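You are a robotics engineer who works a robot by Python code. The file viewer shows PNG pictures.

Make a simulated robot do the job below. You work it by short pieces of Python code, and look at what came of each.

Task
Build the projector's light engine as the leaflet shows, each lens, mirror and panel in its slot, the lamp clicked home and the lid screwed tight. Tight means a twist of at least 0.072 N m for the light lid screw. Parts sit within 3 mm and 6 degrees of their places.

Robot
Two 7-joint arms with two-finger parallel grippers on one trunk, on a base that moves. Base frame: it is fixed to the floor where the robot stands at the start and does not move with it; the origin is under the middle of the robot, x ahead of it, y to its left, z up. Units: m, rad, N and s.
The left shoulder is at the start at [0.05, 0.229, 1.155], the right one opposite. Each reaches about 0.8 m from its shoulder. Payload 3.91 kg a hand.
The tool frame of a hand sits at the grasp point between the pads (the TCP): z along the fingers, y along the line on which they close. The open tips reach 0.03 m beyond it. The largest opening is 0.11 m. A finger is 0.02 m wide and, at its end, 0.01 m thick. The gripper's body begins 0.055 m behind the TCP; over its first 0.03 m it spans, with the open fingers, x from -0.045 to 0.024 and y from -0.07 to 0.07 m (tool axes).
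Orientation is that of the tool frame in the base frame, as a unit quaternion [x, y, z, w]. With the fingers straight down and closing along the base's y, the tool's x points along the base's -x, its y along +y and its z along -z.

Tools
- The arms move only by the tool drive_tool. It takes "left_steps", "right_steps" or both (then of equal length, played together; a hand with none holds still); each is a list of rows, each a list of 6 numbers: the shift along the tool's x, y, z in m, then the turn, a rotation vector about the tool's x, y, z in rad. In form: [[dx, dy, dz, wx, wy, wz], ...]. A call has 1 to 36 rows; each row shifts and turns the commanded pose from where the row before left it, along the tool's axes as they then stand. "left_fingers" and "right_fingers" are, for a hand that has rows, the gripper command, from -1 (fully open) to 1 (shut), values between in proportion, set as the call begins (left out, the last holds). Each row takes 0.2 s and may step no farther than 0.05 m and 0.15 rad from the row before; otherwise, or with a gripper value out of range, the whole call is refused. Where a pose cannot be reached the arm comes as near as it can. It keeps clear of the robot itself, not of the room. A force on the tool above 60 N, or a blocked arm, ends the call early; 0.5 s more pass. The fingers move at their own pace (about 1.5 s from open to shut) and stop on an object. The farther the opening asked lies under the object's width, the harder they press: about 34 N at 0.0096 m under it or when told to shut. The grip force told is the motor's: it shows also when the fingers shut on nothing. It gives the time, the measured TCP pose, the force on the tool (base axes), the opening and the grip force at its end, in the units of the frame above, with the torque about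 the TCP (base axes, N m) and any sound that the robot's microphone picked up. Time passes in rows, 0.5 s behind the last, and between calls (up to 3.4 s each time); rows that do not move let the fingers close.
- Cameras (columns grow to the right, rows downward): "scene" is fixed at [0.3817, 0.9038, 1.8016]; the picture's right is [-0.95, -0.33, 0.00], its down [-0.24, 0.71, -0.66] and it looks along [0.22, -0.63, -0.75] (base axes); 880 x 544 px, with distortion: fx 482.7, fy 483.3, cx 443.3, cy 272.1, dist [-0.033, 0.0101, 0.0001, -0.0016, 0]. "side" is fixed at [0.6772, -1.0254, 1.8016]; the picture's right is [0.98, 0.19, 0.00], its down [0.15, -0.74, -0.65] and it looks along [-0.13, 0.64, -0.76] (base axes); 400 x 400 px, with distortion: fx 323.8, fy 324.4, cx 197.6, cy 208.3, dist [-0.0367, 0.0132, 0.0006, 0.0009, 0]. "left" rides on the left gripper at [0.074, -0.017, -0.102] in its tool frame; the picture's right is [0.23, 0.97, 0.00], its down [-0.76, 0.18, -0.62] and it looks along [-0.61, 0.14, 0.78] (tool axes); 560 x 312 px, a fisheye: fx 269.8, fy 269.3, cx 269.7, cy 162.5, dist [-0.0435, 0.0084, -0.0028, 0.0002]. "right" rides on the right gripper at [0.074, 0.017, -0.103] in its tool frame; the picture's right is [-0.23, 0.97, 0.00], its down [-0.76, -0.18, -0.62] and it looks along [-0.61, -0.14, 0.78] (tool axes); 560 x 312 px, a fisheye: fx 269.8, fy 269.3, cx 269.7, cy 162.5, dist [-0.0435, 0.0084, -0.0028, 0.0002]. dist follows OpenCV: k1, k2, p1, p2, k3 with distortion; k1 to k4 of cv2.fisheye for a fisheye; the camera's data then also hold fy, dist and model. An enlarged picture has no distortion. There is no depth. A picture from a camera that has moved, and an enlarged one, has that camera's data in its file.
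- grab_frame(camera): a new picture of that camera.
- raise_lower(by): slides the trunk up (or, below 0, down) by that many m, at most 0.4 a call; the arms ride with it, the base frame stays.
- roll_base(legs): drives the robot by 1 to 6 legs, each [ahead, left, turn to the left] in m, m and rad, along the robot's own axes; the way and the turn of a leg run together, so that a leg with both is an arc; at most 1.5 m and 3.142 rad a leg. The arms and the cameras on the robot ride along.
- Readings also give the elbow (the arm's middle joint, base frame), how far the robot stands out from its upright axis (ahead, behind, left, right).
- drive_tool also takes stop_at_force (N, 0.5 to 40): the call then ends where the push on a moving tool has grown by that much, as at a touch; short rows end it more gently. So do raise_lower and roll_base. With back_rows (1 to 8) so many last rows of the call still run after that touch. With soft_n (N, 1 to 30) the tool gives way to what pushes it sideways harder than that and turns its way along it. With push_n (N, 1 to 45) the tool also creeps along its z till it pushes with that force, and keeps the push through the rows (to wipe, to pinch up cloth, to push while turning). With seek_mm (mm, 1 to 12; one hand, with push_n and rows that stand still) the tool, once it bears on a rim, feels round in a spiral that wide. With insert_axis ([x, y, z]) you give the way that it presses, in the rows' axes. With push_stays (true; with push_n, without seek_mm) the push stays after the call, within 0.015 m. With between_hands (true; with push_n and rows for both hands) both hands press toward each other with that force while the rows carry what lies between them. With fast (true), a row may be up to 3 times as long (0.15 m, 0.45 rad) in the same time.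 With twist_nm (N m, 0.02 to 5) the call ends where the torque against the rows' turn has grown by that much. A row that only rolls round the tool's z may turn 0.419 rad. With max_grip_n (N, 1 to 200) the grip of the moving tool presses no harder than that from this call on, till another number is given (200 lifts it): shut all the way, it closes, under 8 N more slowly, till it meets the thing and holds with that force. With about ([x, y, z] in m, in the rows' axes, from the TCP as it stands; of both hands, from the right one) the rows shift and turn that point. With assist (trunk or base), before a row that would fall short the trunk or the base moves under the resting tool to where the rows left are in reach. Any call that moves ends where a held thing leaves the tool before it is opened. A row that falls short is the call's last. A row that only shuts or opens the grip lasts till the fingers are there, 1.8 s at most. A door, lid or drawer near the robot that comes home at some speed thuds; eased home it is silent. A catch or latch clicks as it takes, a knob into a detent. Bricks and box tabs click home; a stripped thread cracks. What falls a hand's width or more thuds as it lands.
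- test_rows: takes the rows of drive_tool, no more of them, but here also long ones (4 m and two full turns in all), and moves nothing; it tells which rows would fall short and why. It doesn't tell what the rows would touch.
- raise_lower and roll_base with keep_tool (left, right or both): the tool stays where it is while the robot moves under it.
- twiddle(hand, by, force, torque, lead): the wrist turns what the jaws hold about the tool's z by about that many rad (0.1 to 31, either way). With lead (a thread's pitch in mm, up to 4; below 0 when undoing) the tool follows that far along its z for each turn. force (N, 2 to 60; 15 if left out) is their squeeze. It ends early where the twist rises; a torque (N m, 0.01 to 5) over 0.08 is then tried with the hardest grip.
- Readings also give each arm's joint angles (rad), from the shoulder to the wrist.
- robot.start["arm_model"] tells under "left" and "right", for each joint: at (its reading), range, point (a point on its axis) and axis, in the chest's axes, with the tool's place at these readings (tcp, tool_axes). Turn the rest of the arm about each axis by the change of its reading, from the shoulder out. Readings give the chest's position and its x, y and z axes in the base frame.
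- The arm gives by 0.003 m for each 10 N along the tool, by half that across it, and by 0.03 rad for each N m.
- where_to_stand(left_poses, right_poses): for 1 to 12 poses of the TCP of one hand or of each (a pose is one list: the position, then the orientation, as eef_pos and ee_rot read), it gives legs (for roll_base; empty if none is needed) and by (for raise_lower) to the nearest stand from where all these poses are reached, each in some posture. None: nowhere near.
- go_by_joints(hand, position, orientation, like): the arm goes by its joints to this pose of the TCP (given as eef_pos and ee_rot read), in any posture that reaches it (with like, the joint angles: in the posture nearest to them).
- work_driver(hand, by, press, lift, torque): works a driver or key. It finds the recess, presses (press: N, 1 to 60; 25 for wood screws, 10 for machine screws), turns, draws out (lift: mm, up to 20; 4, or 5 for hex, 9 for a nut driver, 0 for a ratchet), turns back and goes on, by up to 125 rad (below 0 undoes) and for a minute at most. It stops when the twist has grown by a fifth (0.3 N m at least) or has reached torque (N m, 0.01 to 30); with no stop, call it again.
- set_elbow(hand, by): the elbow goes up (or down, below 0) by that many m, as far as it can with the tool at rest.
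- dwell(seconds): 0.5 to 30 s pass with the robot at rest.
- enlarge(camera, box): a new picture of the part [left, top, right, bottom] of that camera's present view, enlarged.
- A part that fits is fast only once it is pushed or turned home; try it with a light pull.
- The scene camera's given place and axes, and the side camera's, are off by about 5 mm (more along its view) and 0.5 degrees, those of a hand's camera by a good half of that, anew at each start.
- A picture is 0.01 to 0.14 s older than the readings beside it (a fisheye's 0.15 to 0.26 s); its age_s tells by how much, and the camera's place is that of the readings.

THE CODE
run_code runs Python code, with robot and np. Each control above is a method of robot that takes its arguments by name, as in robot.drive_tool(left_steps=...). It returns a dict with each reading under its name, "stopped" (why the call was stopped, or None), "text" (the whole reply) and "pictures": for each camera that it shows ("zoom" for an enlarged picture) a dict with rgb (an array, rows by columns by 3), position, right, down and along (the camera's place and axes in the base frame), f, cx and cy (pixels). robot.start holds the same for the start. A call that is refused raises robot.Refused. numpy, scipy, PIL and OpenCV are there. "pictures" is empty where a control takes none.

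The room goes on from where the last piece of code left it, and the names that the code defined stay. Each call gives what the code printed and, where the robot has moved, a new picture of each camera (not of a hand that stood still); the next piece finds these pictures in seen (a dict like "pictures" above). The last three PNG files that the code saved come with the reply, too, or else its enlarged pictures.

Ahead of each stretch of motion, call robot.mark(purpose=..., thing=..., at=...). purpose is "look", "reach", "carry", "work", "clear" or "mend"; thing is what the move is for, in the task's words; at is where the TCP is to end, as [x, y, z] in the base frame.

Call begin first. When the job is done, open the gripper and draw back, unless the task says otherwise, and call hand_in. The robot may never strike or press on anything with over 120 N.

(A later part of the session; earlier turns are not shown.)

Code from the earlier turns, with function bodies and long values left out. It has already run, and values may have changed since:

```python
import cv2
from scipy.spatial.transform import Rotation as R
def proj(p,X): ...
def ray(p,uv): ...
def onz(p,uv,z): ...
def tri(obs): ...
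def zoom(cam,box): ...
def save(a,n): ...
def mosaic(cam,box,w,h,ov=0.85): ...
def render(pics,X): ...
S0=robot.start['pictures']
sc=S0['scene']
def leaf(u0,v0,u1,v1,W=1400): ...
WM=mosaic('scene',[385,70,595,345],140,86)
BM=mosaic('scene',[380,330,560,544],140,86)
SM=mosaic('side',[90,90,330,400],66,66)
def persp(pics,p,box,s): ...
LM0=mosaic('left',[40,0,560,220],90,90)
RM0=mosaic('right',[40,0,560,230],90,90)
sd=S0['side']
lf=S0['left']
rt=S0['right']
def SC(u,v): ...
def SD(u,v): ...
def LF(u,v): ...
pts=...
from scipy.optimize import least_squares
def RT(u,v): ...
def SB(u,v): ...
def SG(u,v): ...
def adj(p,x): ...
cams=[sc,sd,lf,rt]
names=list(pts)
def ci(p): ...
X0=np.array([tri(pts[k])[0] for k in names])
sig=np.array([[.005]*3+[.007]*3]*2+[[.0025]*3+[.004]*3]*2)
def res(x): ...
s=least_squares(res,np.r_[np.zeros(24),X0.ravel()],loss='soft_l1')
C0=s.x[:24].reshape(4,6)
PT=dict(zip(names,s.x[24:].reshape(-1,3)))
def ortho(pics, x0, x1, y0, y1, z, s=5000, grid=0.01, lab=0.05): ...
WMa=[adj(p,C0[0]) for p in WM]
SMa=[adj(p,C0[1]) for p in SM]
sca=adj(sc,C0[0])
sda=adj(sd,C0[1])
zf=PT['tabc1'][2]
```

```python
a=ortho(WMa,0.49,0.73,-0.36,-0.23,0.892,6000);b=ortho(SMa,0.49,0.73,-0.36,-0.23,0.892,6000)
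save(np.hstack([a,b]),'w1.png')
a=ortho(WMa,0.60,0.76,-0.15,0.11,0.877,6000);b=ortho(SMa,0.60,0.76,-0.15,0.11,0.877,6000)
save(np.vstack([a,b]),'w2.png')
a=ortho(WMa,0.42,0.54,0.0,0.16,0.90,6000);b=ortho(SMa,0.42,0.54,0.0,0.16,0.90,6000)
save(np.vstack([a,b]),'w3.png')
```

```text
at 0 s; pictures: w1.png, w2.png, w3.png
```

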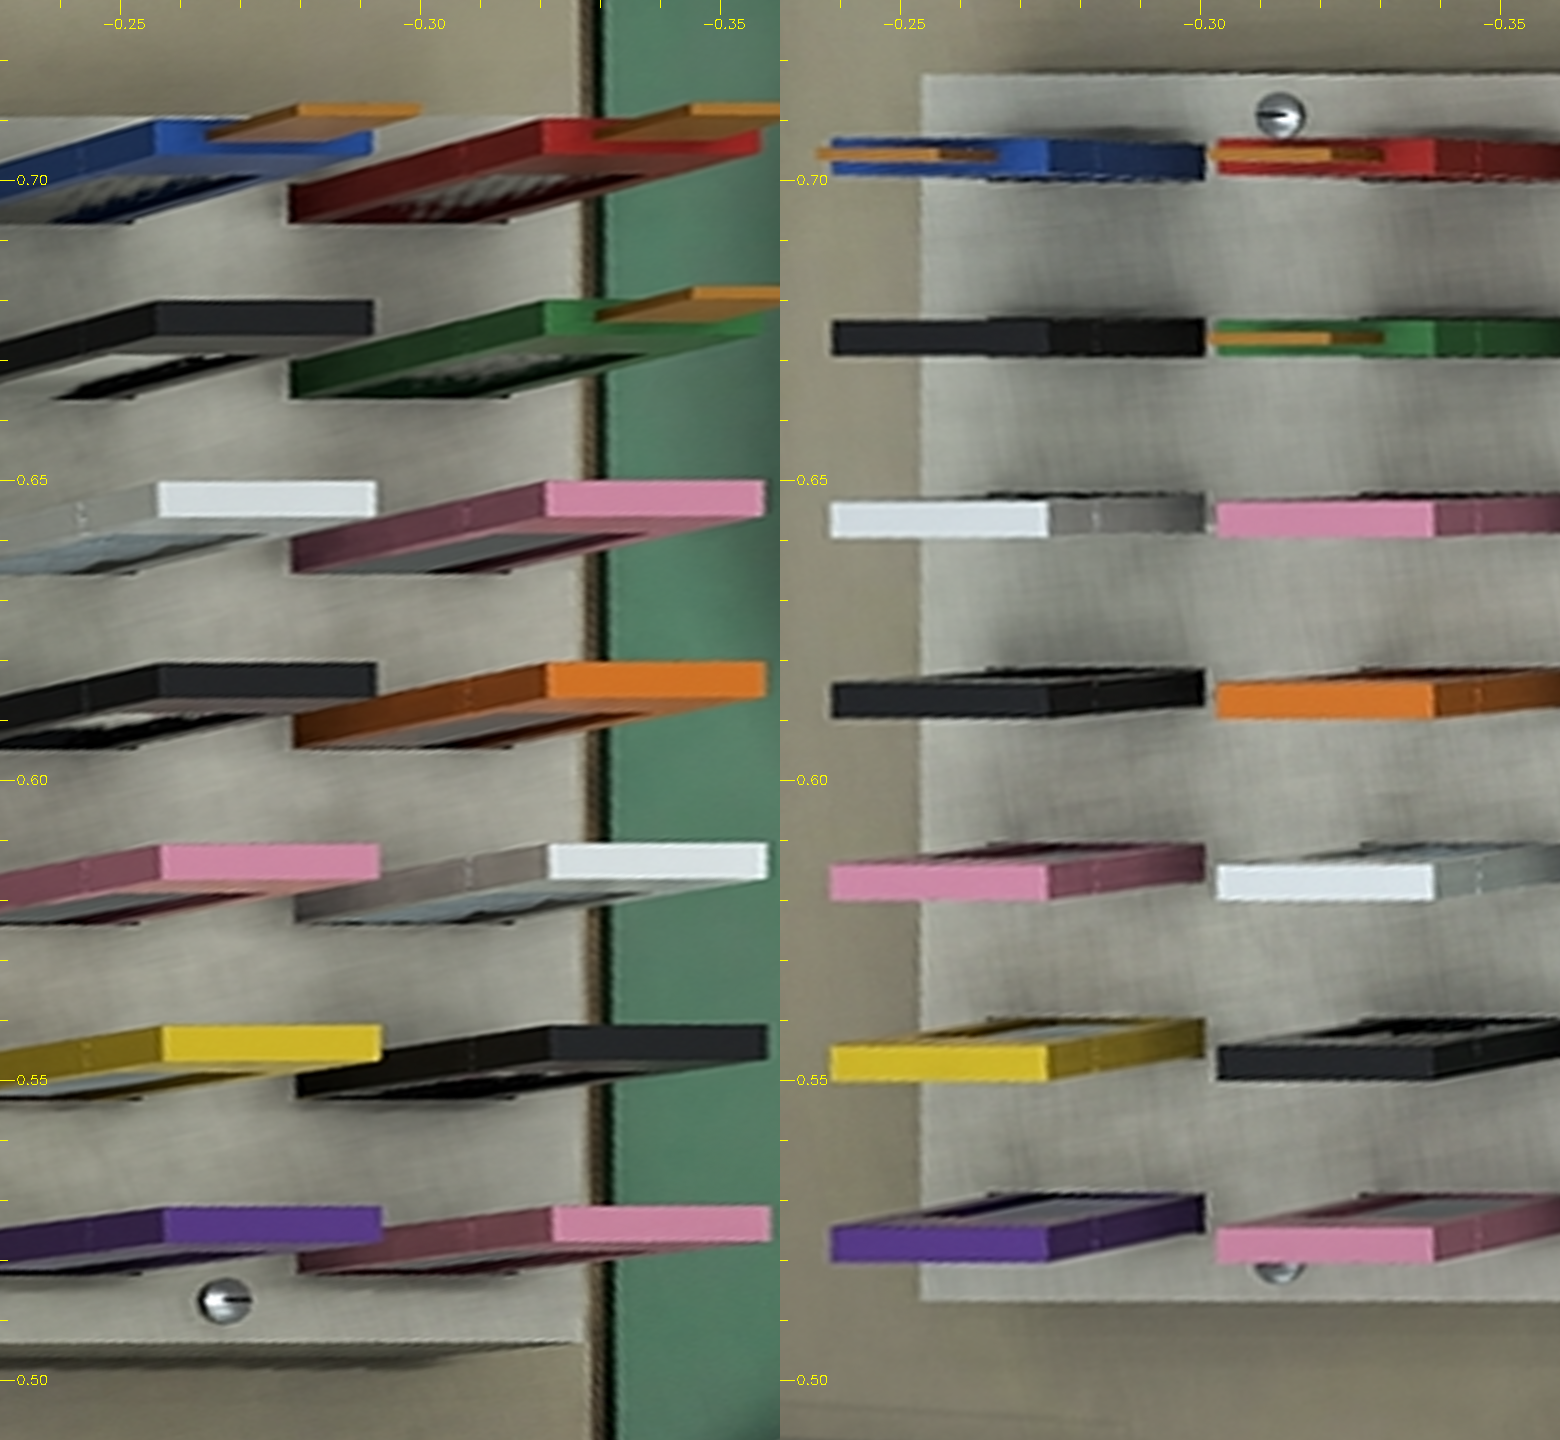

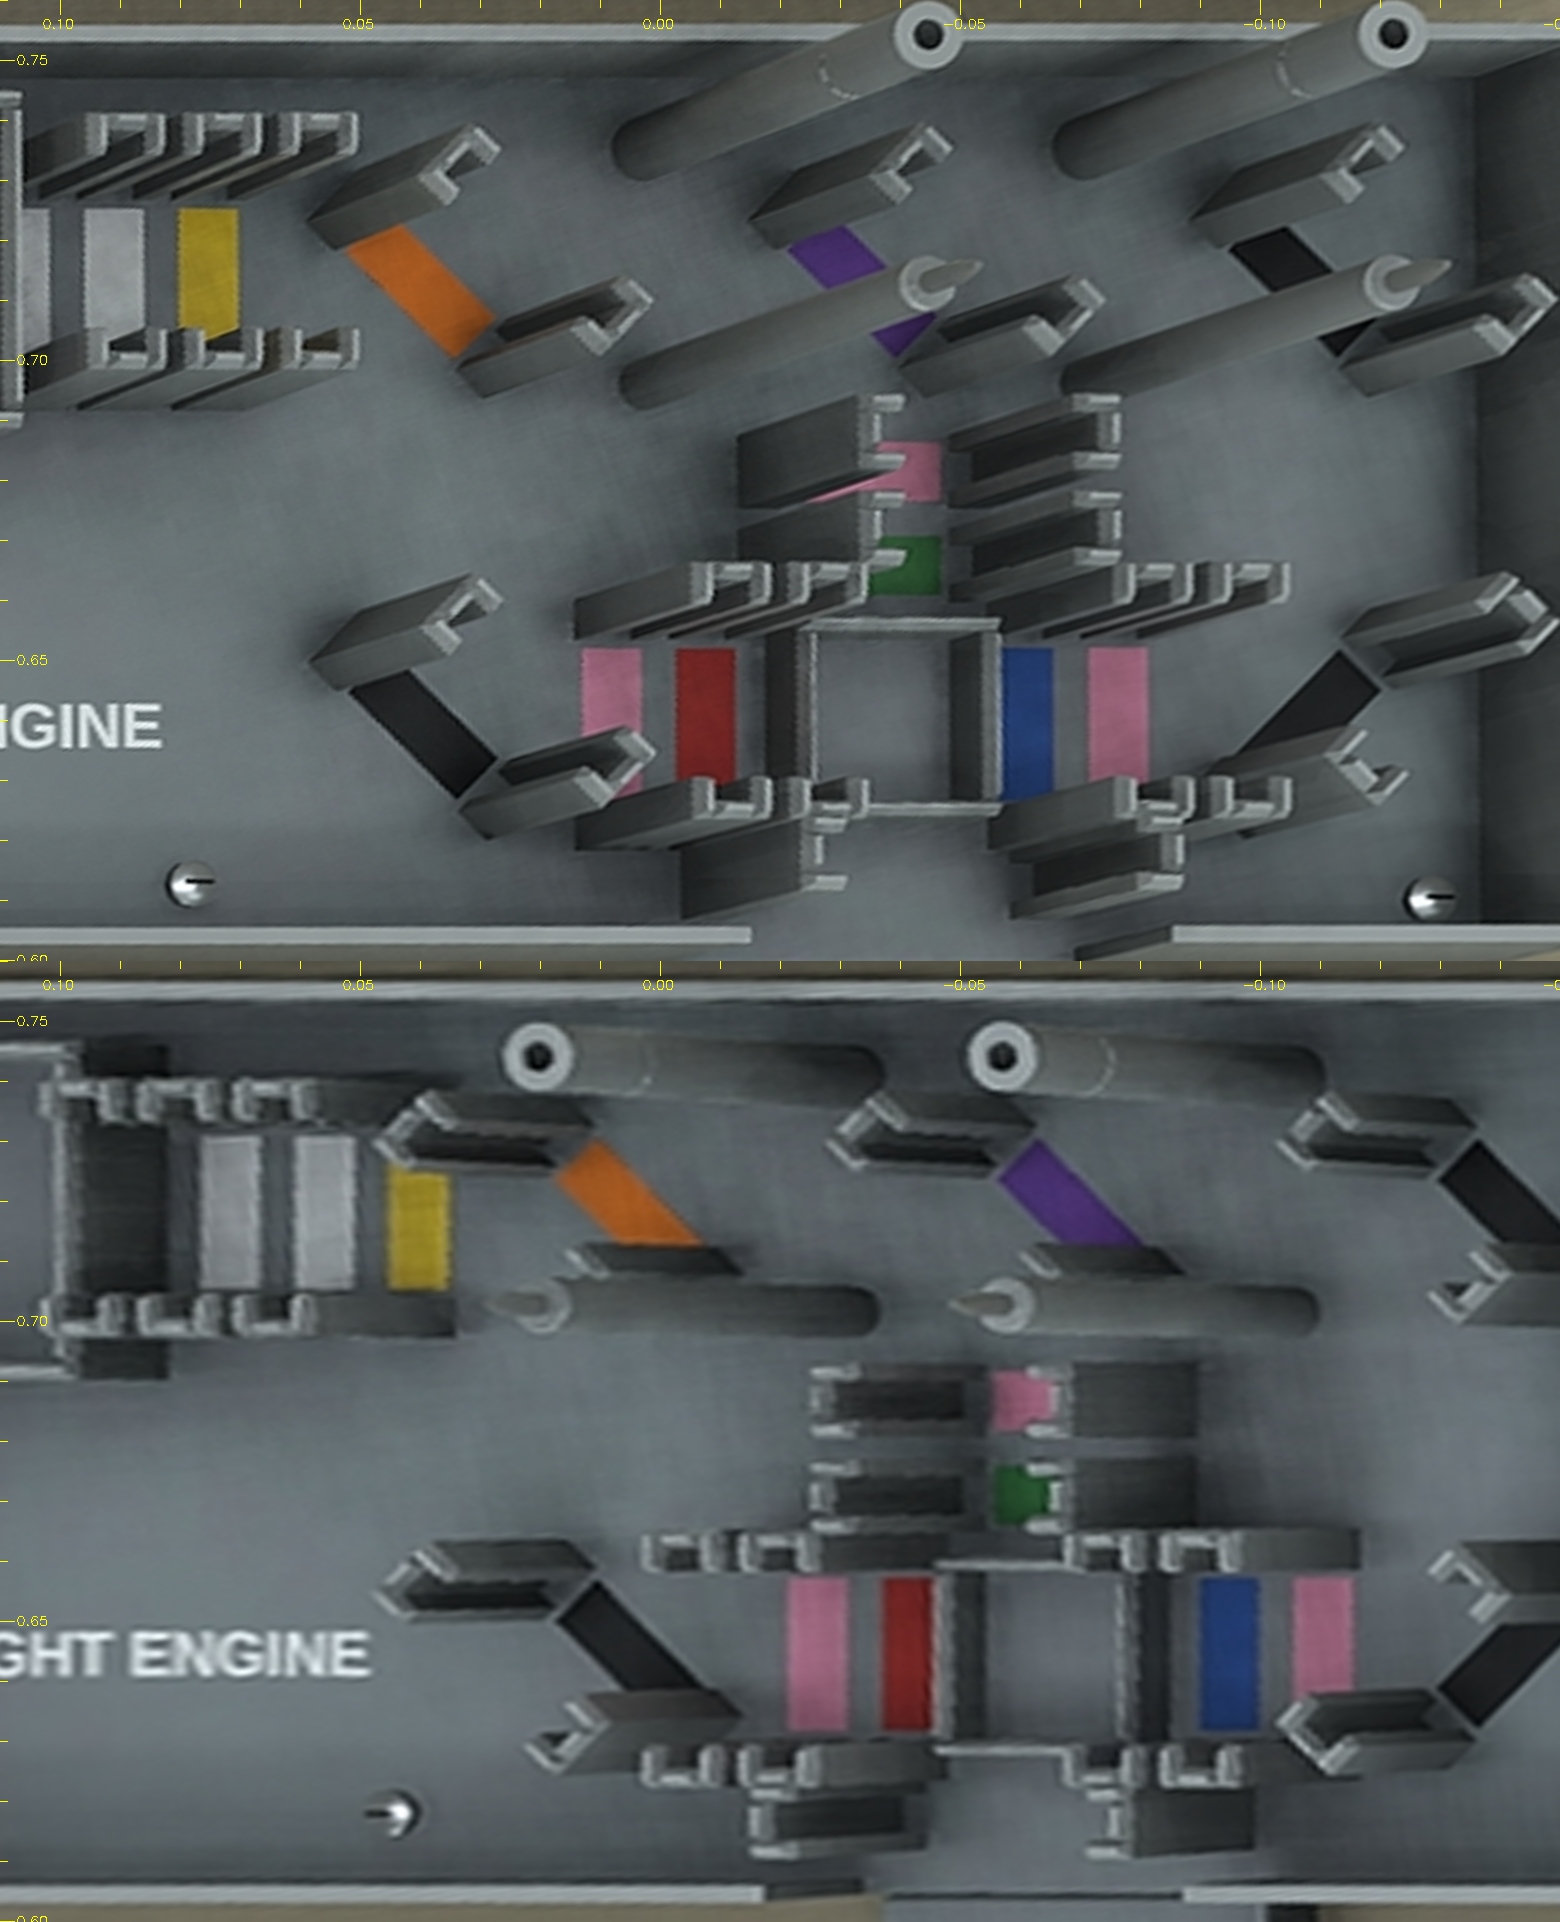

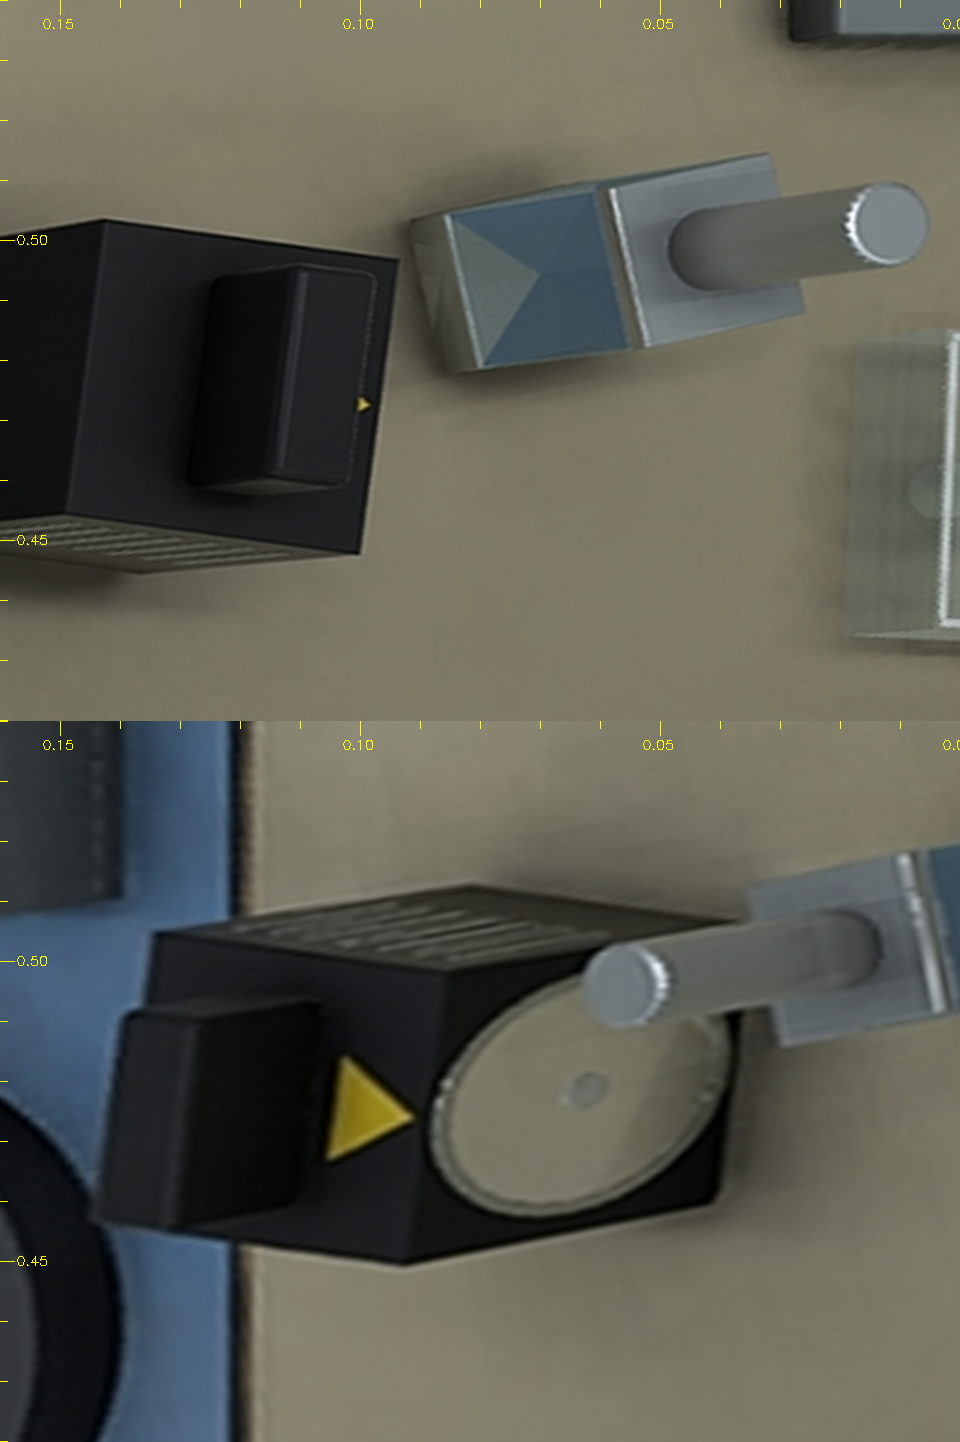

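```python
def tri2(Xa,Xb,pa=None,pb=None):
    pa=sca['position'] if pa is None else pa;pb=sda['position'] if pb is None else pb
    A=np.zeros((3,3));b=np.zeros(3)
    for o,X in ((pa,Xa),(pb,Xb)):
        d=np.array(X)-o;d/=np.linalg.norm(d);M=np.eye(3)-np.outer(d,d);A+=M;b+=M@o
    return np.linalg.solve(A,b).round(4)
def o2(u,v,x1,y1,z,s=6000): return np.array([x1-v/s,y1-u/s,z])
print('white top',tri2(o2(267,499,.73,-.23,.892),o2(939-780,519,.73,-.23,.892)))
print('pink far',tri2(o2(656,498,.73,-.23,.892),o2(1325-780,520,.73,-.23,.892)))
print('purple',tri2(o2(273,1224,.73,-.23,.892),o2(940-780,1244,.73,-.23,.892)))
print('pink near',tri2(o2(661,1223,.73,-.23,.892),o2(1325-780,1244,.73,-.23,.892)))
print('tab top',tri2(o2(360,109,.73,-.23,.892),o2(878-780,155,.73,-.23,.892)))
print('guide top',tri2(o2(322,349,.76,.11,.877),o2(275,1313-961,.76,.11,.877)))
print('pin shoulder',tri2(o2(928,284,.76,.11,.877),o2(543,1304-961,.76,.11,.877)))
print('pin tip',tri2(o2(981,267,.76,.11,.877),o2(487,1303-961,.76,.11,.877)))
print('post',tri2(o2(929,34,.76,.11,.877),o2(538,1057-961,.76,.11,.877)))
print('prism seat',tri2(o2(904,716,.76,.11,.877),o2(1035,1657-961,.76,.11,.877)))
print('lamp c1',tri2(o2(398,260,.54,.16,.9),o2(447,970-721,.54,.16,.9)))
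print('lamp c2',tri2(o2(360,554,.54,.16,.9),o2(407,1265-721,.54,.16,.9)))
print('lamp c3',tri2(o2(105,219,.54,.16,.9),o2(154,931-721,.54,.16,.9)))
print('lamp handle',tri2(o2(324,375,.54,.16,.9),o2(150,1120-721,.54,.16,.9)))
print('prism top',tri2(o2(888,224,.54,.16,.9),o2(625,985-721,.54,.16,.9)))
print('prism c',tri2(o2(770,153,.54,.16,.9),o2(915,850-721,.54,.16,.9)),tri2(o2(806,312,.54,.16,.9),o2(950,1010-721,.54,.16,.9)))
# probe leaflet
for a,b in [((378,106),(326,164)),((300,208),(316,93)),((431,193),(267,208)),((374,293),(272,141))]:
    print(tri([(sca,a),(sda,b)]))
def Q(yaw): return (R.from_euler('z',yaw)*R.from_quat([0,1,0,0])).as_quat()
def pose(p,yawdeg): return list(p)+list(Q(np.radians(yawdeg)))
L=[pose([0.719,0.13,0.93],0),pose([0.47,0.12,0.93],0),pose([0.42,0.55,0.9],0)]
Rr=[pose([0.719,0.09,0.91],90),pose([0.719,0.09,0.97],90),pose([0.719,0.024,0.97],-45),pose([0.70,-0.33,0.96],0),pose([0.52,-0.27,0.91],0),pose([0.49,-0.68,0.89],90)]
print(robot.where_to_stand(left_poses=L,right_poses=Rr))
```

```text
white top [ 0.6441 -0.2636  0.9005]
pink far [ 0.644  -0.3275  0.9007]
purple [ 0.5244 -0.2641  0.9008]
pink near [ 0.5245 -0.3278  0.9011]
tab top [ 0.704  -0.2635  0.9122]
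guide top [0.7009 0.0597 0.8807]
pin shoulder [ 0.702  -0.0141  0.9068]
pin tip [ 0.7018 -0.0143  0.9149]
post [ 0.7419 -0.0138  0.9073]
prism seat [ 0.6436 -0.0515  0.8664]
lamp c1 [0.4975 0.0902 0.8961]
lamp c2 [0.4482 0.0967 0.8963]
lamp c3 [0.5041 0.1393 0.8961]
lamp handle [0.4763 0.1178 0.9133]
prism top [0.5    0.0318 0.9201]
prism c [0.5164 0.0206 0.8885] [0.4894 0.0146 0.8886]
(array([ 0.92754671, -0.18224727,  1.11132767]), array([0.0013, 0.0013]))
(array([0.91507007, 0.25668992, 1.11112376]), array([0.0023, 0.0023]))
(array([ 0.7780768 , -0.17643924,  0.85384086]), array([0.0015, 0.0015]))
(array([0.77859197, 0.24033822, 0.85783176]), array([0.0004, 0.0004]))
{'stopped': None, 'text': 'legs: None\nby: None', 'legs': None, 'by': None, 'pictures': {}}
at 0 s; pictures: scene, side
```

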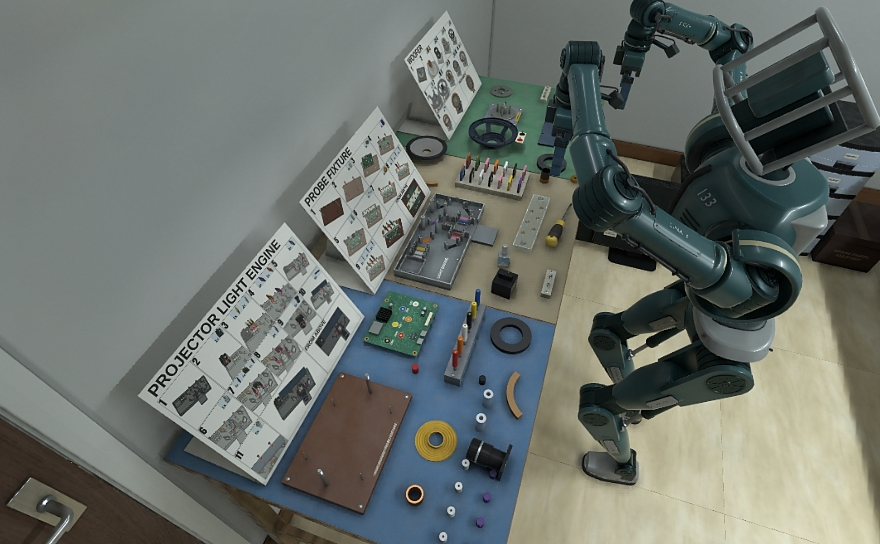

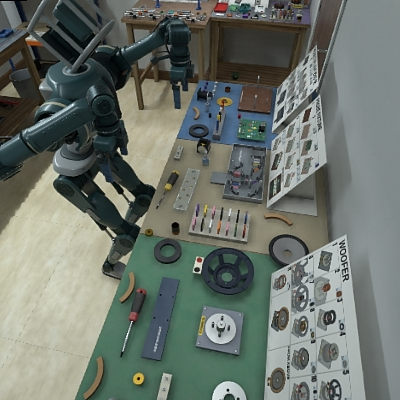

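```python
AM=robot.start['arm_model']
def fk(h,q,full=False):
    m=AM[h];Rm=np.eye(3);t=np.zeros(3);P=[];Ax=[]
    for i in range(7):
        p=Rm@np.array(m['point'][i])+t;a=Rm@np.array(m['axis'][i]);a/=np.linalg.norm(a)
        P.append(p);Ax.append(a)
        Ri=R.from_rotvec(a*(q[i]-m['at'][i])).as_matrix()
        Rm=Ri@Rm;t=Ri@(t-p)+p
    pos=Rm@np.array(m['tcp'])+t;Ro=Rm@R.from_matrix(np.array(m['tool_axes']).T).as_matrix()
    return (pos,Ro,np.array(P),np.array(Ax)) if full else (pos,Ro)
def ik(h,pos,Ro,q0,it=100):
    rg=np.array(AM[h]['range']);q=np.array(q0,float)
    for _ in range(it):
        p,Rc,P,Ax=fk(h,q,True)
        e=np.r_[pos-p,0.3*R.from_matrix(Ro@Rc.T).as_rotvec()]
        if np.linalg.norm(e)<2e-5:break
        J=np.vstack([np.cross(Ax,p-P).T,0.3*Ax.T])
        for _2 in range(3):
            dq=J.T@np.linalg.solve(J@J.T+1e-4*np.eye(6),e)
            bad=((q+dq<rg[:,0])&(q<=rg[:,0]+1e-6))|((q+dq>rg[:,1])&(q>=rg[:,1]-1e-6))
            if not bad.any():break
            J[:,bad]=0
        dq*=min(1,0.3/(np.abs(dq).max()+1e-9))
        q=np.clip(q+dq,rg[:,0],rg[:,1])
    return q,np.linalg.norm(e)
for h in ('left','right'):
    p,Rc,P,Ax=fk(h,AM[h]['at'],True);print(h,np.linalg.norm(P[3]-P[1]),np.linalg.norm(P[5]-P[3]),np.linalg.norm(p-P[5]))
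def wts(L=None,Rr=None):
    k={}
    if L:k['left_poses']=L
    if Rr:k['right_poses']=Rr
    r=robot.where_to_stand(**k);return r['legs'],r['by']
print(wts(L=[pose([0.719,0.13,0.93],0)]))
print(wts(L=[pose([0.719,0.13,0.93],0),pose([0.719,0.13,1.0],0)]))
for y in (0.09,0.024,-0.05,-0.125):
    print(y,wts(Rr=[pose([0.719,y,0.91],90),pose([0.719,y,0.97],90)]))
print(wts(Rr=[pose([0.719,0.09,0.91],90),pose([0.719,0.09,0.97],90),pose([0.70,-0.33,0.96],0),pose([0.52,-0.27,0.91],0)]))
print(wts(Rr=[pose([0.742,-0.09,1.12],0)]))
print(wts(Rr=[pose([0.742,-0.09,1.12],0)],L=[pose([0.742,-0.014,1.12],0)]))
save(persp(mosaic('side',[0,0,220,300],100,100),sd,[0,0,220,300],4),'w1.png')
```

```text
left 0.31061933294629296 0.30059908516161526 0.1900001315789018
right 0.3106502374053495 0.300670933081334 0.1900002631577125
([[0.15, 0.0, 0.0], [0.0, 0.0, -0.262]], 0.0)
([[0.15, 0.0, 0.0], [0.0, 0.0, -0.262]], 0.0)
0.09 ([[0.15, 0.15, 0.0], [0.0, 0.0, 0.262]], 0.0)
0.024 ([[0.15, 0.075, 0.0], [0.0, 0.0, 0.262]], 0.0)
-0.05 ([[0.15, 0.0, 0.0], [0.0, 0.0, 0.262]], 0.0)
-0.125 ([[0.15, 0.0, 0.0], [0.0, 0.0, 0.262]], 0.0)
([[0.15, 0.15, 0.0], [0.0, 0.0, 0.262]], 0.0)
([[0.15, 0.075, 0.0], [0.0, 0.0, 0.262]], 0.1)
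(None, None)
at 0 s; pictures: scene, side, w1.png
```

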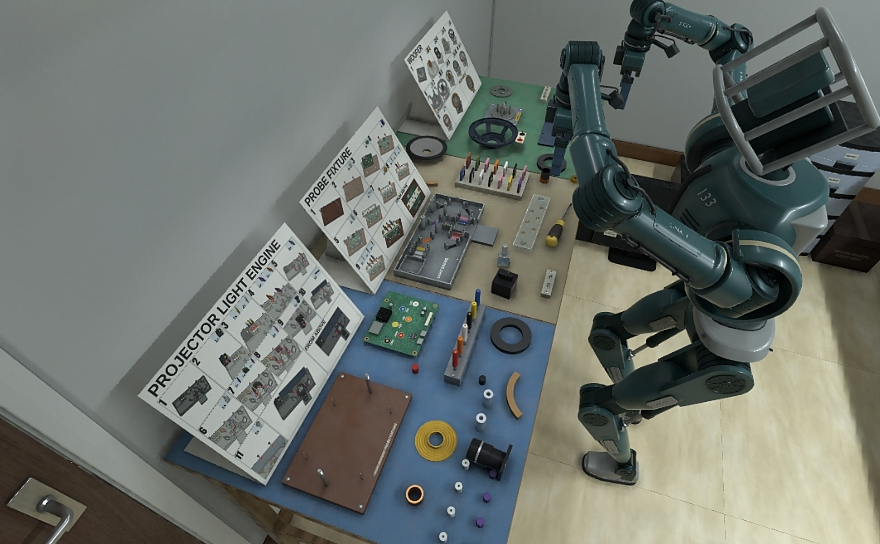

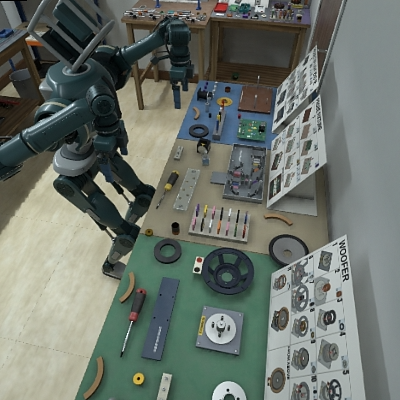

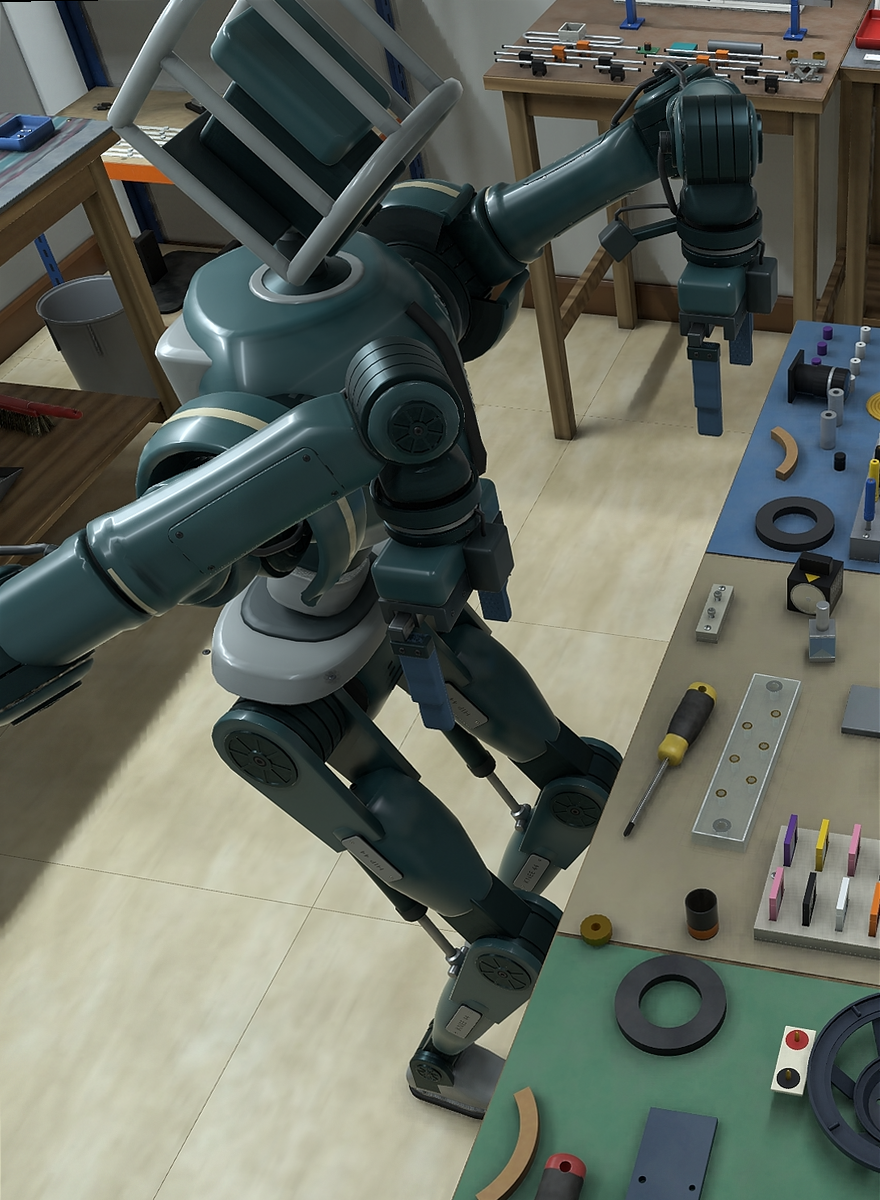

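```python
print('legs',onz(*RT(1525,15),0),onz(*RT(470,165),0), onz(*LF(1700,245),0))
print('edge',onz(*RT(820,162),0.85),onz(*RT(1380,85),0.85),onz(sca,SC(1222,1180)[1],0.85))
print('knee',tri([(sca,(592,400)),(sda,(605/4,760/4))]))
z=zoom('scene',[560,200,820,500]);im=z['rgb'].copy();z=adj(z,C0[0])
for x in (0,0.1,0.15,0.2,0.25,0.3):
  for y,c in ((0.12,(255,0,0)),):
    uv=proj(z,np.array([[x,y,zz] for zz in np.arange(0,1.11,0.1)]))
    for k,p in enumerate(uv): cv2.circle(im,tuple(int(v) for v in p),2,c if k!=8 else (0,255,0),-1)
save(cv2.resize(im,None,fx=1.6,fy=1.6),'w1.png')
def Ry(deg): return R.from_quat(Q(np.radians(deg))).as_matrix()
def chain(h,base,seq,q0=None,dz=0,verbose=True):
    q=np.array(AM[h]['at'] if q0 is None else q0,float);rg=np.array(AM[h]['range'])
    Rb=R.from_euler('z',base[2]).as_matrix();tb=np.array([base[0],base[1],1.1555+dz])
    p,Rc=fk(h,q);p=Rb@p+tb;Rc=Rb@Rc;yaw=np.degrees(np.arctan2(-Rc[0,1],Rc[1,1]))
    for name,P_,yw in seq:
        for t in np.linspace(0,1,16)[1:]:
            q,e=ik(h,Rb.T@(p+(np.array(P_)-p)*t-tb),Rb.T@Ry(yaw+(yw-yaw)*t),q)
        p=np.array(P_);yaw=yw
        el=Rb@fk(h,q,True)[2][3]+tb
        if verbose: print(name,q.round(2),'err %.4f'%e,'margin %.2f'%np.minimum(q-rg[:,0],rg[:,1]-q).min(),el.round(2))
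    return q
base=(0.16,0.05,0)
chain('right',base,[('rack',[0.584,-0.328,0.92],0),('white+',[0.719,0.092,0.92],90),('white-',[0.719,0.092,0.92],-90),('rackfar',[0.704,-0.328,0.92],0),('orange',[0.719,0.024,0.92],-45),('m2',[0.644,-0.126,0.92],45),('lid-',[0.49,-0.66,0.885],-90),('lid+',[0.49,-0.66,0.885],90),('lidp+',[0.722,-0.03,0.94],90),('lidp-',[0.722,-0.03,0.94],-90)])
chain('left',base,[('lamp',[0.476,0.118,0.93],0),('seat',[0.719,0.13,0.94],0),('prism',[0.5,0.03,0.93],0),('pseat',[0.644,-0.05,0.94],0),('lens0',[0.42,0.55,0.9],0),('lens180',[0.42,0.55,0.9],180),('lens-180',[0.42,0.55,0.9],-180),('lseat',[0.57,-0.05,0.91],0),('screw',[0.371,0.06,0.9],0),('sseat',[0.742,-0.089,0.95],0)]);
```

```text
legs [0.39207387 0.69388874 0.        ] [ 0.39235098 -0.90402666  0.        ] [0.15784115 1.65568052 0.        ]
edge [ 0.33350055 -0.38116632  0.85      ] [ 0.32841108 -0.09848444  0.85      ] [0.32963672 0.13074627 0.85      ]
knee (array([0.17020579, 0.15007528, 0.49776434]), array([0.0074, 0.0074]))
rack [-0.85  2.09  0.47  1.82 -1.32  1.07 -2.62] err 0.0000 margin 0.30 [ 0.34 -0.44  1.25]
white+ [-1.15  2.57  1.01  2.04 -1.73  0.84 -3.  ] err 0.2164 margin 0.00 [ 0.46 -0.33  1.26]
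white- [-1.15  2.57  1.04  1.81 -1.31  0.93 -0.47] err 0.1898 margin 0.00 [ 0.46 -0.33  1.26]
rackfar [-1.15  2.42  0.62  1.25 -1.01  1.09 -2.91] err 0.0000 margin 0.00 [ 0.44 -0.37  1.24]
orange [-1.15  2.57  0.99  1.75 -1.28  0.97 -1.34] err 0.1426 margin 0.00 [ 0.46 -0.33  1.26]
m2 [-1.15  2.57  0.85  1.71 -1.25  1.05 -3.  ] err 0.0106 margin 0.00 [ 0.46 -0.34  1.25]
lid- [-0.91  1.75  0.35  0.94 -1.12  1.19 -2.18] err 0.0000 margin 0.24 [ 0.27 -0.48  1.18]
lid+ [-1.08  2.27 -0.63  0.94 -2.86 -0.96 -2.74] err 0.0000 margin 0.00 [ 0.38 -0.42  1.23]
lidp+ [-1.15  2.57  0.94  2.   -1.78  0.91 -3.  ] err 0.1665 margin 0.00 [ 0.46 -0.33  1.25]
lidp- [-1.15  2.57  0.99  1.67 -1.25  1.05 -0.64] err 0.1031 margin 0.00 [ 0.46 -0.33  1.25]
lamp [ 1.67  0.51 -1.8   2.2  -1.6   1.37 -1.46] err 0.0000 margin 0.32 [0.49 0.41 1.18]
seat [ 1.62  0.28 -1.75  1.17 -1.46  1.44 -2.27] err 0.0000 margin 0.57 [0.51 0.35 1.17]
prism [ 1.66  0.21 -1.77  1.92 -1.55  1.37 -1.45] err 0.0000 margin 0.60 [0.52 0.32 1.18]
pseat [ 1.61 -0.13 -1.72  1.07 -1.46  1.45 -1.95] err 0.0000 margin 0.27 [0.51 0.22 1.16]
lens0 [ 1.73  1.92 -1.91  2.06 -1.71  1.43 -2.98] err 0.0000 margin 0.02 [0.12 0.58 1.14]
lens180 [ 1.83  1.93 -1.98  2.06 -1.73  1.47  0.15] err 0.0000 margin 0.46 [0.12 0.58 1.12]
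lens-180 [-0.97  2.57 -0.39  1.73 -2.86 -0.45 -3.  ] err 0.3518 margin 0.00 [0.43 0.45 1.28]
lseat [-1.15  2.57  1.1   2.11 -1.4   0.91 -1.71] err 0.1911 margin 0.00 [0.46 0.43 1.26]
screw [-1.15  2.57  1.05  2.51 -1.58  0.97 -1.3 ] err 0.1032 margin 0.00 [0.46 0.43 1.26]
sseat [-1.15  2.57  1.16  1.91 -1.43  0.89 -1.84] err 0.2660 margin 0.00 [0.46 0.43 1.26]
at 0 s; pictures: w1.png
```

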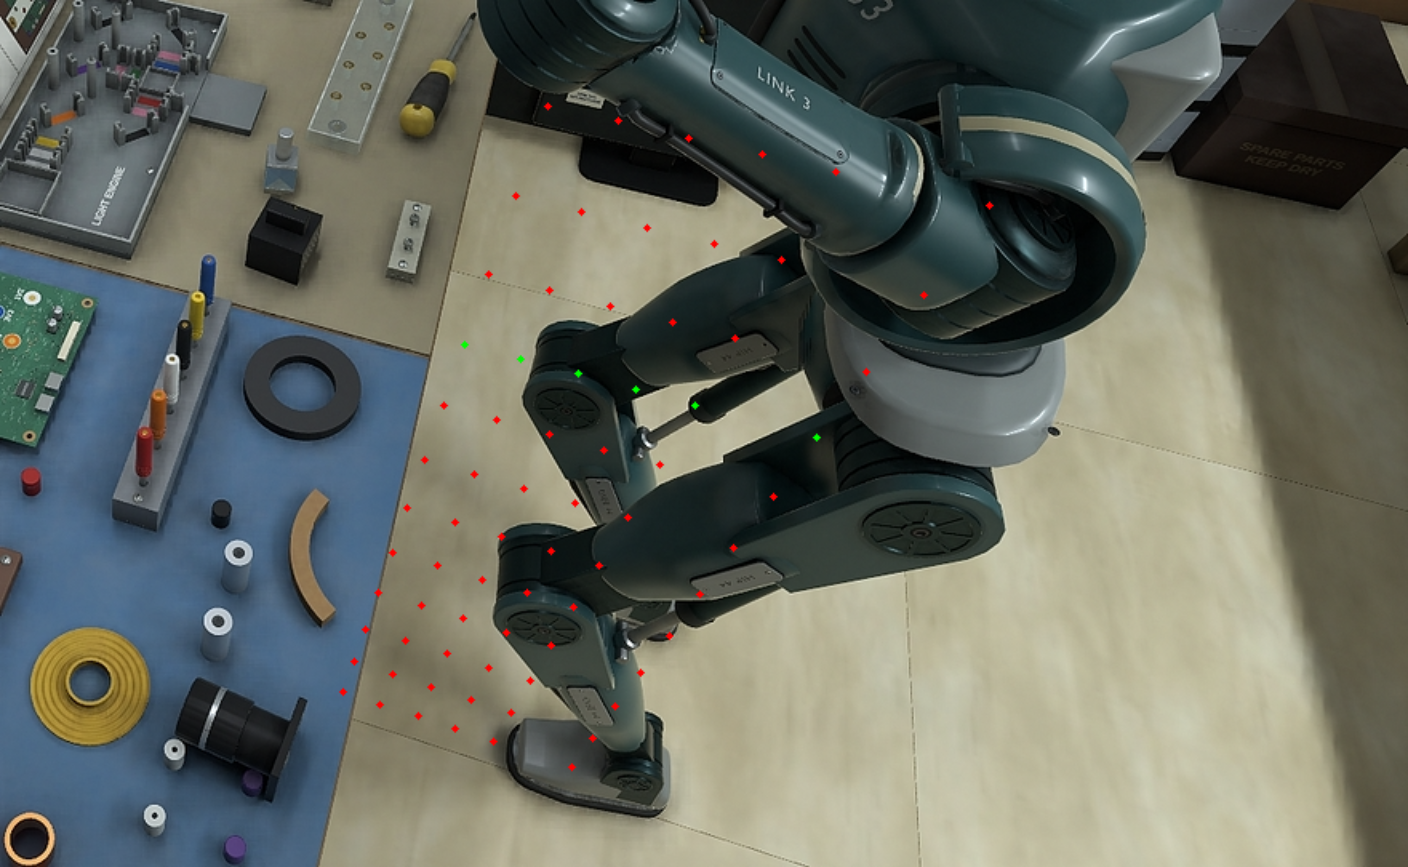

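```python
def ony(p,uv,y):
    d=ray(p,uv);o=p['position'];return o+d*(y-o[1])/d[1]
for uv in [(440,300),(465,360),(483,440),(385,620)]:
    print(ony(sda,np.array(uv)/4,0.0).round(3),ony(sda,np.array(uv)/4,0.08).round(3))
from scipy.optimize import minimize
def ikbest(h,pos,Ro,q0=None,wel=1.0):
    rg=np.array(AM[h]['range']);mid=rg.mean(1);hw=(rg[:,1]-rg[:,0])/2
    q0=np.array([1.3,0.5,-1.3,1.4,-1.2,1.4,0.]) if q0 is None else np.array(q0)
    def f(q):
        p,Rc,P,_=fk(h,q,True)
        return np.r_[1000*(p-pos),300*R.from_matrix(Ro@Rc.T).as_rotvec(),((q-mid)/hw)**3,wel*5*(P[3][2]-0.0)]
    s=least_squares(f,np.clip(q0,rg[:,0]+1e-3,rg[:,1]-1e-3),bounds=(rg[:,0],rg[:,1]))
    return s.x,np.linalg.norm(s.fun[:6])
def rep(h,base,seq,dz=0):
    rg=np.array(AM[h]['range']);Rb=R.from_euler('z',base[2]).as_matrix();tb=np.array([base[0],base[1],1.1555+dz])
    for name,P_,yw in seq:
        best=None
        for q7 in (0,-2,2):
            q,e=ikbest(h,Rb.T@(np.array(P_)-tb),Rb.T@Ry(yw),[1.3,0.5,-1.3,1.4,-1.2,1.4,q7])
            if best is None or e<best[1]-0.1:best=(q,e)
        q,e=best
        print(h,name,yw,q.round(2),'err %.1f'%e,'margin %.2f'%np.minimum(q-rg[:,0],rg[:,1]-q).min(),(Rb@fk(h,q,True)[2][3]+tb).round(2))
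seqR=[('rack',[0.524,-0.264,0.92],180),('white',[0.719,0.092,0.92],90),('white',[0.719,0.092,0.92],270),('rackfar',[0.704,-0.328,0.92],180),('orange',[0.719,0.024,0.92],135),('m2',[0.644,-0.126,0.92],225),('lid',[0.49,-0.66,0.885],90),('lid',[0.49,-0.66,0.885],270),('lidp',[0.722,-0.03,0.94],90),('lidp',[0.722,-0.03,0.94],270),('drv',[0.742,-0.014,1.1],180),('drvpick',[0.39,-0.07,0.89],90)]
seqL=[('lamp',[0.476,0.118,0.93],0),('seat',[0.719,0.13,0.94],0),('pseat',[0.644,-0.05,0.94],0),('lens180',[0.42,0.55,0.9],180),('lseat',[0.57,-0.05,0.91],0),('screw',[0.371,0.055,0.9],90),('sseat',[0.742,-0.089,0.95],90),('drvpick',[0.39,-0.07,0.89],90)]
for base in [(0.18,0.03,0)]:
    rep('right',base,seqR);rep('left',base,seqL)
```

```text
[0.152 0.    1.239] [0.111 0.08  1.195]
[0.165 0.    1.182] [0.125 0.08  1.134]
[0.167 0.    1.098] [0.127 0.08  1.043]
[0.001 0.    0.845] [-0.052  0.08   0.77 ]
right rack 180 [ 1.44  1.3  -1.6   2.23 -1.69  1.47  0.94] err 0.0 margin 0.28 [ 0.33 -0.49  1.14]
right white 90 [ 1.56 -0.12 -1.74  0.86 -1.47  1.44  2.55] err 0.0 margin 0.28 [ 0.54 -0.14  1.15]
right white 270 [ 1.55 -0.12 -1.72  0.86 -1.49  1.44 -0.6 ] err 0.0 margin 0.29 [ 0.54 -0.14  1.15]
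right rackfar 180 [ 1.55  0.95 -1.69  1.4  -1.56  1.44  0.45] err 0.0 margin 0.57 [ 0.43 -0.44  1.15]
right orange 135 [ 1.58  0.11 -1.75  1.11 -1.49  1.42  1.78] err 0.0 margin 0.51 [ 0.54 -0.21  1.15]
right m2 225 [ 1.59  0.67 -1.75  1.75 -1.58  1.41  0.29] err 0.0 margin 0.60 [ 0.48 -0.38  1.16]
right lid 90 [ 0.11  1.63 -0.5   1.14 -1.35  1.25  1.08] err 0.0 margin 0.76 [ 0.25 -0.51  1.17]
right lid 270 [ 0.17  1.62 -0.55  1.14 -1.36  1.25 -2.06] err 0.0 margin 0.75 [ 0.25 -0.51  1.16]
right lidp 90 [ 1.62  0.27 -1.74  1.23 -1.47  1.44  2.53] err 0.0 margin 0.48 [ 0.53 -0.26  1.17]
right lidp 270 [ 1.61  0.27 -1.72  1.23 -1.49  1.45 -0.61] err 0.0 margin 0.56 [ 0.53 -0.26  1.16]
right drv 180 [ 1.84  0.13 -1.59  0.95 -1.37  1.74  0.83] err 0.0 margin 0.27 [ 0.53 -0.22  1.24]
right drvpick 90 [ 1.7   0.46 -2.05  2.51 -1.84  1.23 -2.64] err 6.7 margin 0.00 [ 0.51 -0.32  1.18]
left lamp 0 [ 1.63  0.59 -1.76  2.3  -1.64  1.42 -1.43] err 0.0 margin 0.21 [0.5  0.41 1.17]
left seat 0 [ 1.61  0.38 -1.72  1.32 -1.5   1.45 -2.21] err 0.0 margin 0.55 [0.52 0.36 1.16]
left pseat 0 [ 1.61 -0.03 -1.71  1.26 -1.49  1.45 -1.86] err 0.0 margin 0.37 [0.54 0.23 1.16]
left lens180 180 [ 1.15  1.96 -1.51  2.04 -1.58  1.21  0.08] err 0.0 margin 0.47 [0.14 0.55 1.2 ]
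left lseat 0 [ 1.59  0.01 -1.76  1.56 -1.55  1.38 -1.6 ] err 0.0 margin 0.42 [0.54 0.24 1.16]
left screw 90 [ 1.6   0.18 -1.87  2.41 -1.77  1.35  0.68] err 0.0 margin 0.11 [0.54 0.29 1.16]
left sseat 90 [ 1.54 -0.4  -1.57  0.39 -1.59  1.53 -0.78] err 11.2 margin 0.00 [0.51 0.12 1.15]
left drvpick 90 [ 1.56 -0.17 -1.81  1.96 -1.68  1.35  0.57] err 0.0 margin 0.23 [0.53 0.19 1.15]
at 0 s; pictures: none, as the robot has not moved
```

```python
robot.mark(purpose='reach',thing='lamp',at=[0.586,0.022,1.208])
r=robot.roll_base(legs=[[0.17,0.03,0.0]])
print(r['text']);last=r
print(r['pictures'].keys())
```

```text
time: 1.8
left_eef_pos: [0.5862, 0.022, 1.2075]
left_ee_rot: [-0.001, 1.0, -0.001, 0.0]
left_force: [-0.4, 0.0, -0.3]
left_ft_torque: [-0.02, 0.0, 0.02]
left_finger_gap: 0.1098
left_finger_force: 0.0
left_joint angles: [2.072, 0.171, -1.45, 1.363, -1.114, 1.854, -1.852]
left_elbow: [0.4868, 0.2917, 1.3038]
right_eef_pos: [0.474, -0.3416, 1.185]
right_ee_rot: [0.001, 1.0, -0.001, 0.0]
right_force: [0.5, 0.6, -0.1]
right_ft_torque: [-0.03, 0.02, 0.0]
right_finger_gap: 0.1101
right_finger_force: 0.0
right_joint angles: [-0.019, 1.901, 0.585, 1.991, -1.012, 1.909, -2.522]
right_elbow: [0.236, -0.4913, 1.2634]
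trunk travel left (down, up): [-0.375, 0.128]
robot x, y, heading: [0.1662, 0.029, -0.002]
stands out: [0.462, 0.295, 0.324, 0.589]
chest position: [0.1687, 0.0301, 1.1553]
chest axes: [[1.0, -0.0016, -0.0005], [0.0016, 1.0, -0.0002], [0.0005, 0.0002, 1.0]]
dict_keys([])
at 2 s; pictures: scene, right, left, side
```

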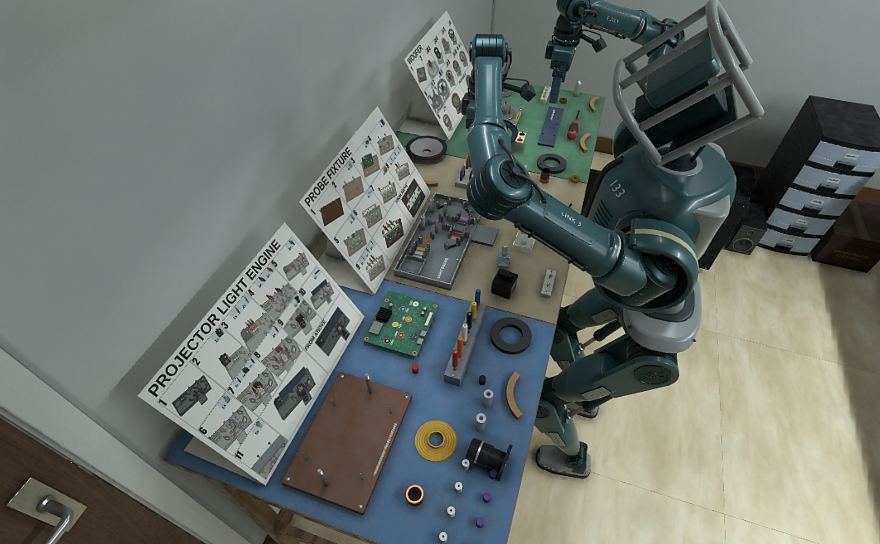

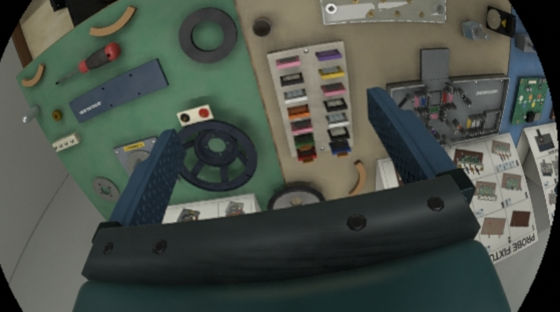

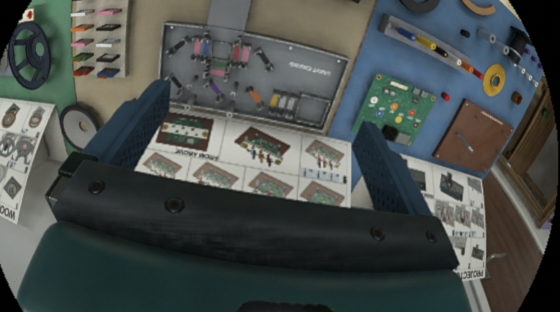

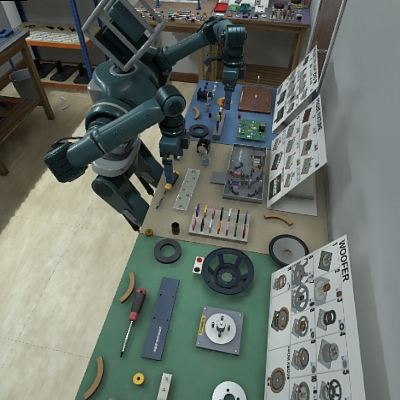

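```python
def camT(p): return np.array(p['position']),R.from_matrix(np.stack([p['right'],p['down'],p['along']],1)).as_matrix()
def tool(r,h): return np.array(r[h+'_eef_pos']),R.from_quat(r[h+'_ee_rot']).as_matrix()
for h in ('left','right'):
    for rr,pp in ((robot.start,S0[h]),(last,seen[h])):
        t,Rt=tool(rr,h);c,Rc=camT(pp)
        print(h,(Rt.T@(c-t)).round(4),R.from_matrix(Rt.T@Rc).as_rotvec().round(4))
    g=robot.grab_frame(camera=h)['pictures'][h];print(camT(g)[0],camT(seen[h])[0])
S1={k:dict(v) for k,v in seen.items()};st1=last
LM1=mosaic('left',[60,0,480,150],90,90);RM1=mosaic('right',[60,0,540,180],90,90)
save(ortho(LM1,0.58,0.79,-0.17,0.18,0.8591),'w1.png')
save(ortho(RM1,0.49,0.73,-0.37,-0.22,0.9007),'w2.png')
save(persp(LM1,S1['left'],[150,0,360,140],8),'w3.png')
```

```text
left [ 0.0732 -0.0174 -0.1022] [-0.5662 -0.4518  1.2891]
left [ 0.0749 -0.0184 -0.1027] [-0.5668 -0.4482  1.2898]
[0.5113 0.0037 1.3102] [0.5113 0.0037 1.3102]
right [ 0.0744  0.0156 -0.1038] [-0.4783 -0.6035  1.7228]
right [ 0.0733  0.0176 -0.1019] [-0.4773 -0.6002  1.7224]
[ 0.4007 -0.3236  1.2869] [ 0.4007 -0.3236  1.2869]
at 2 s; pictures: w1.png, w2.png, w3.png
```

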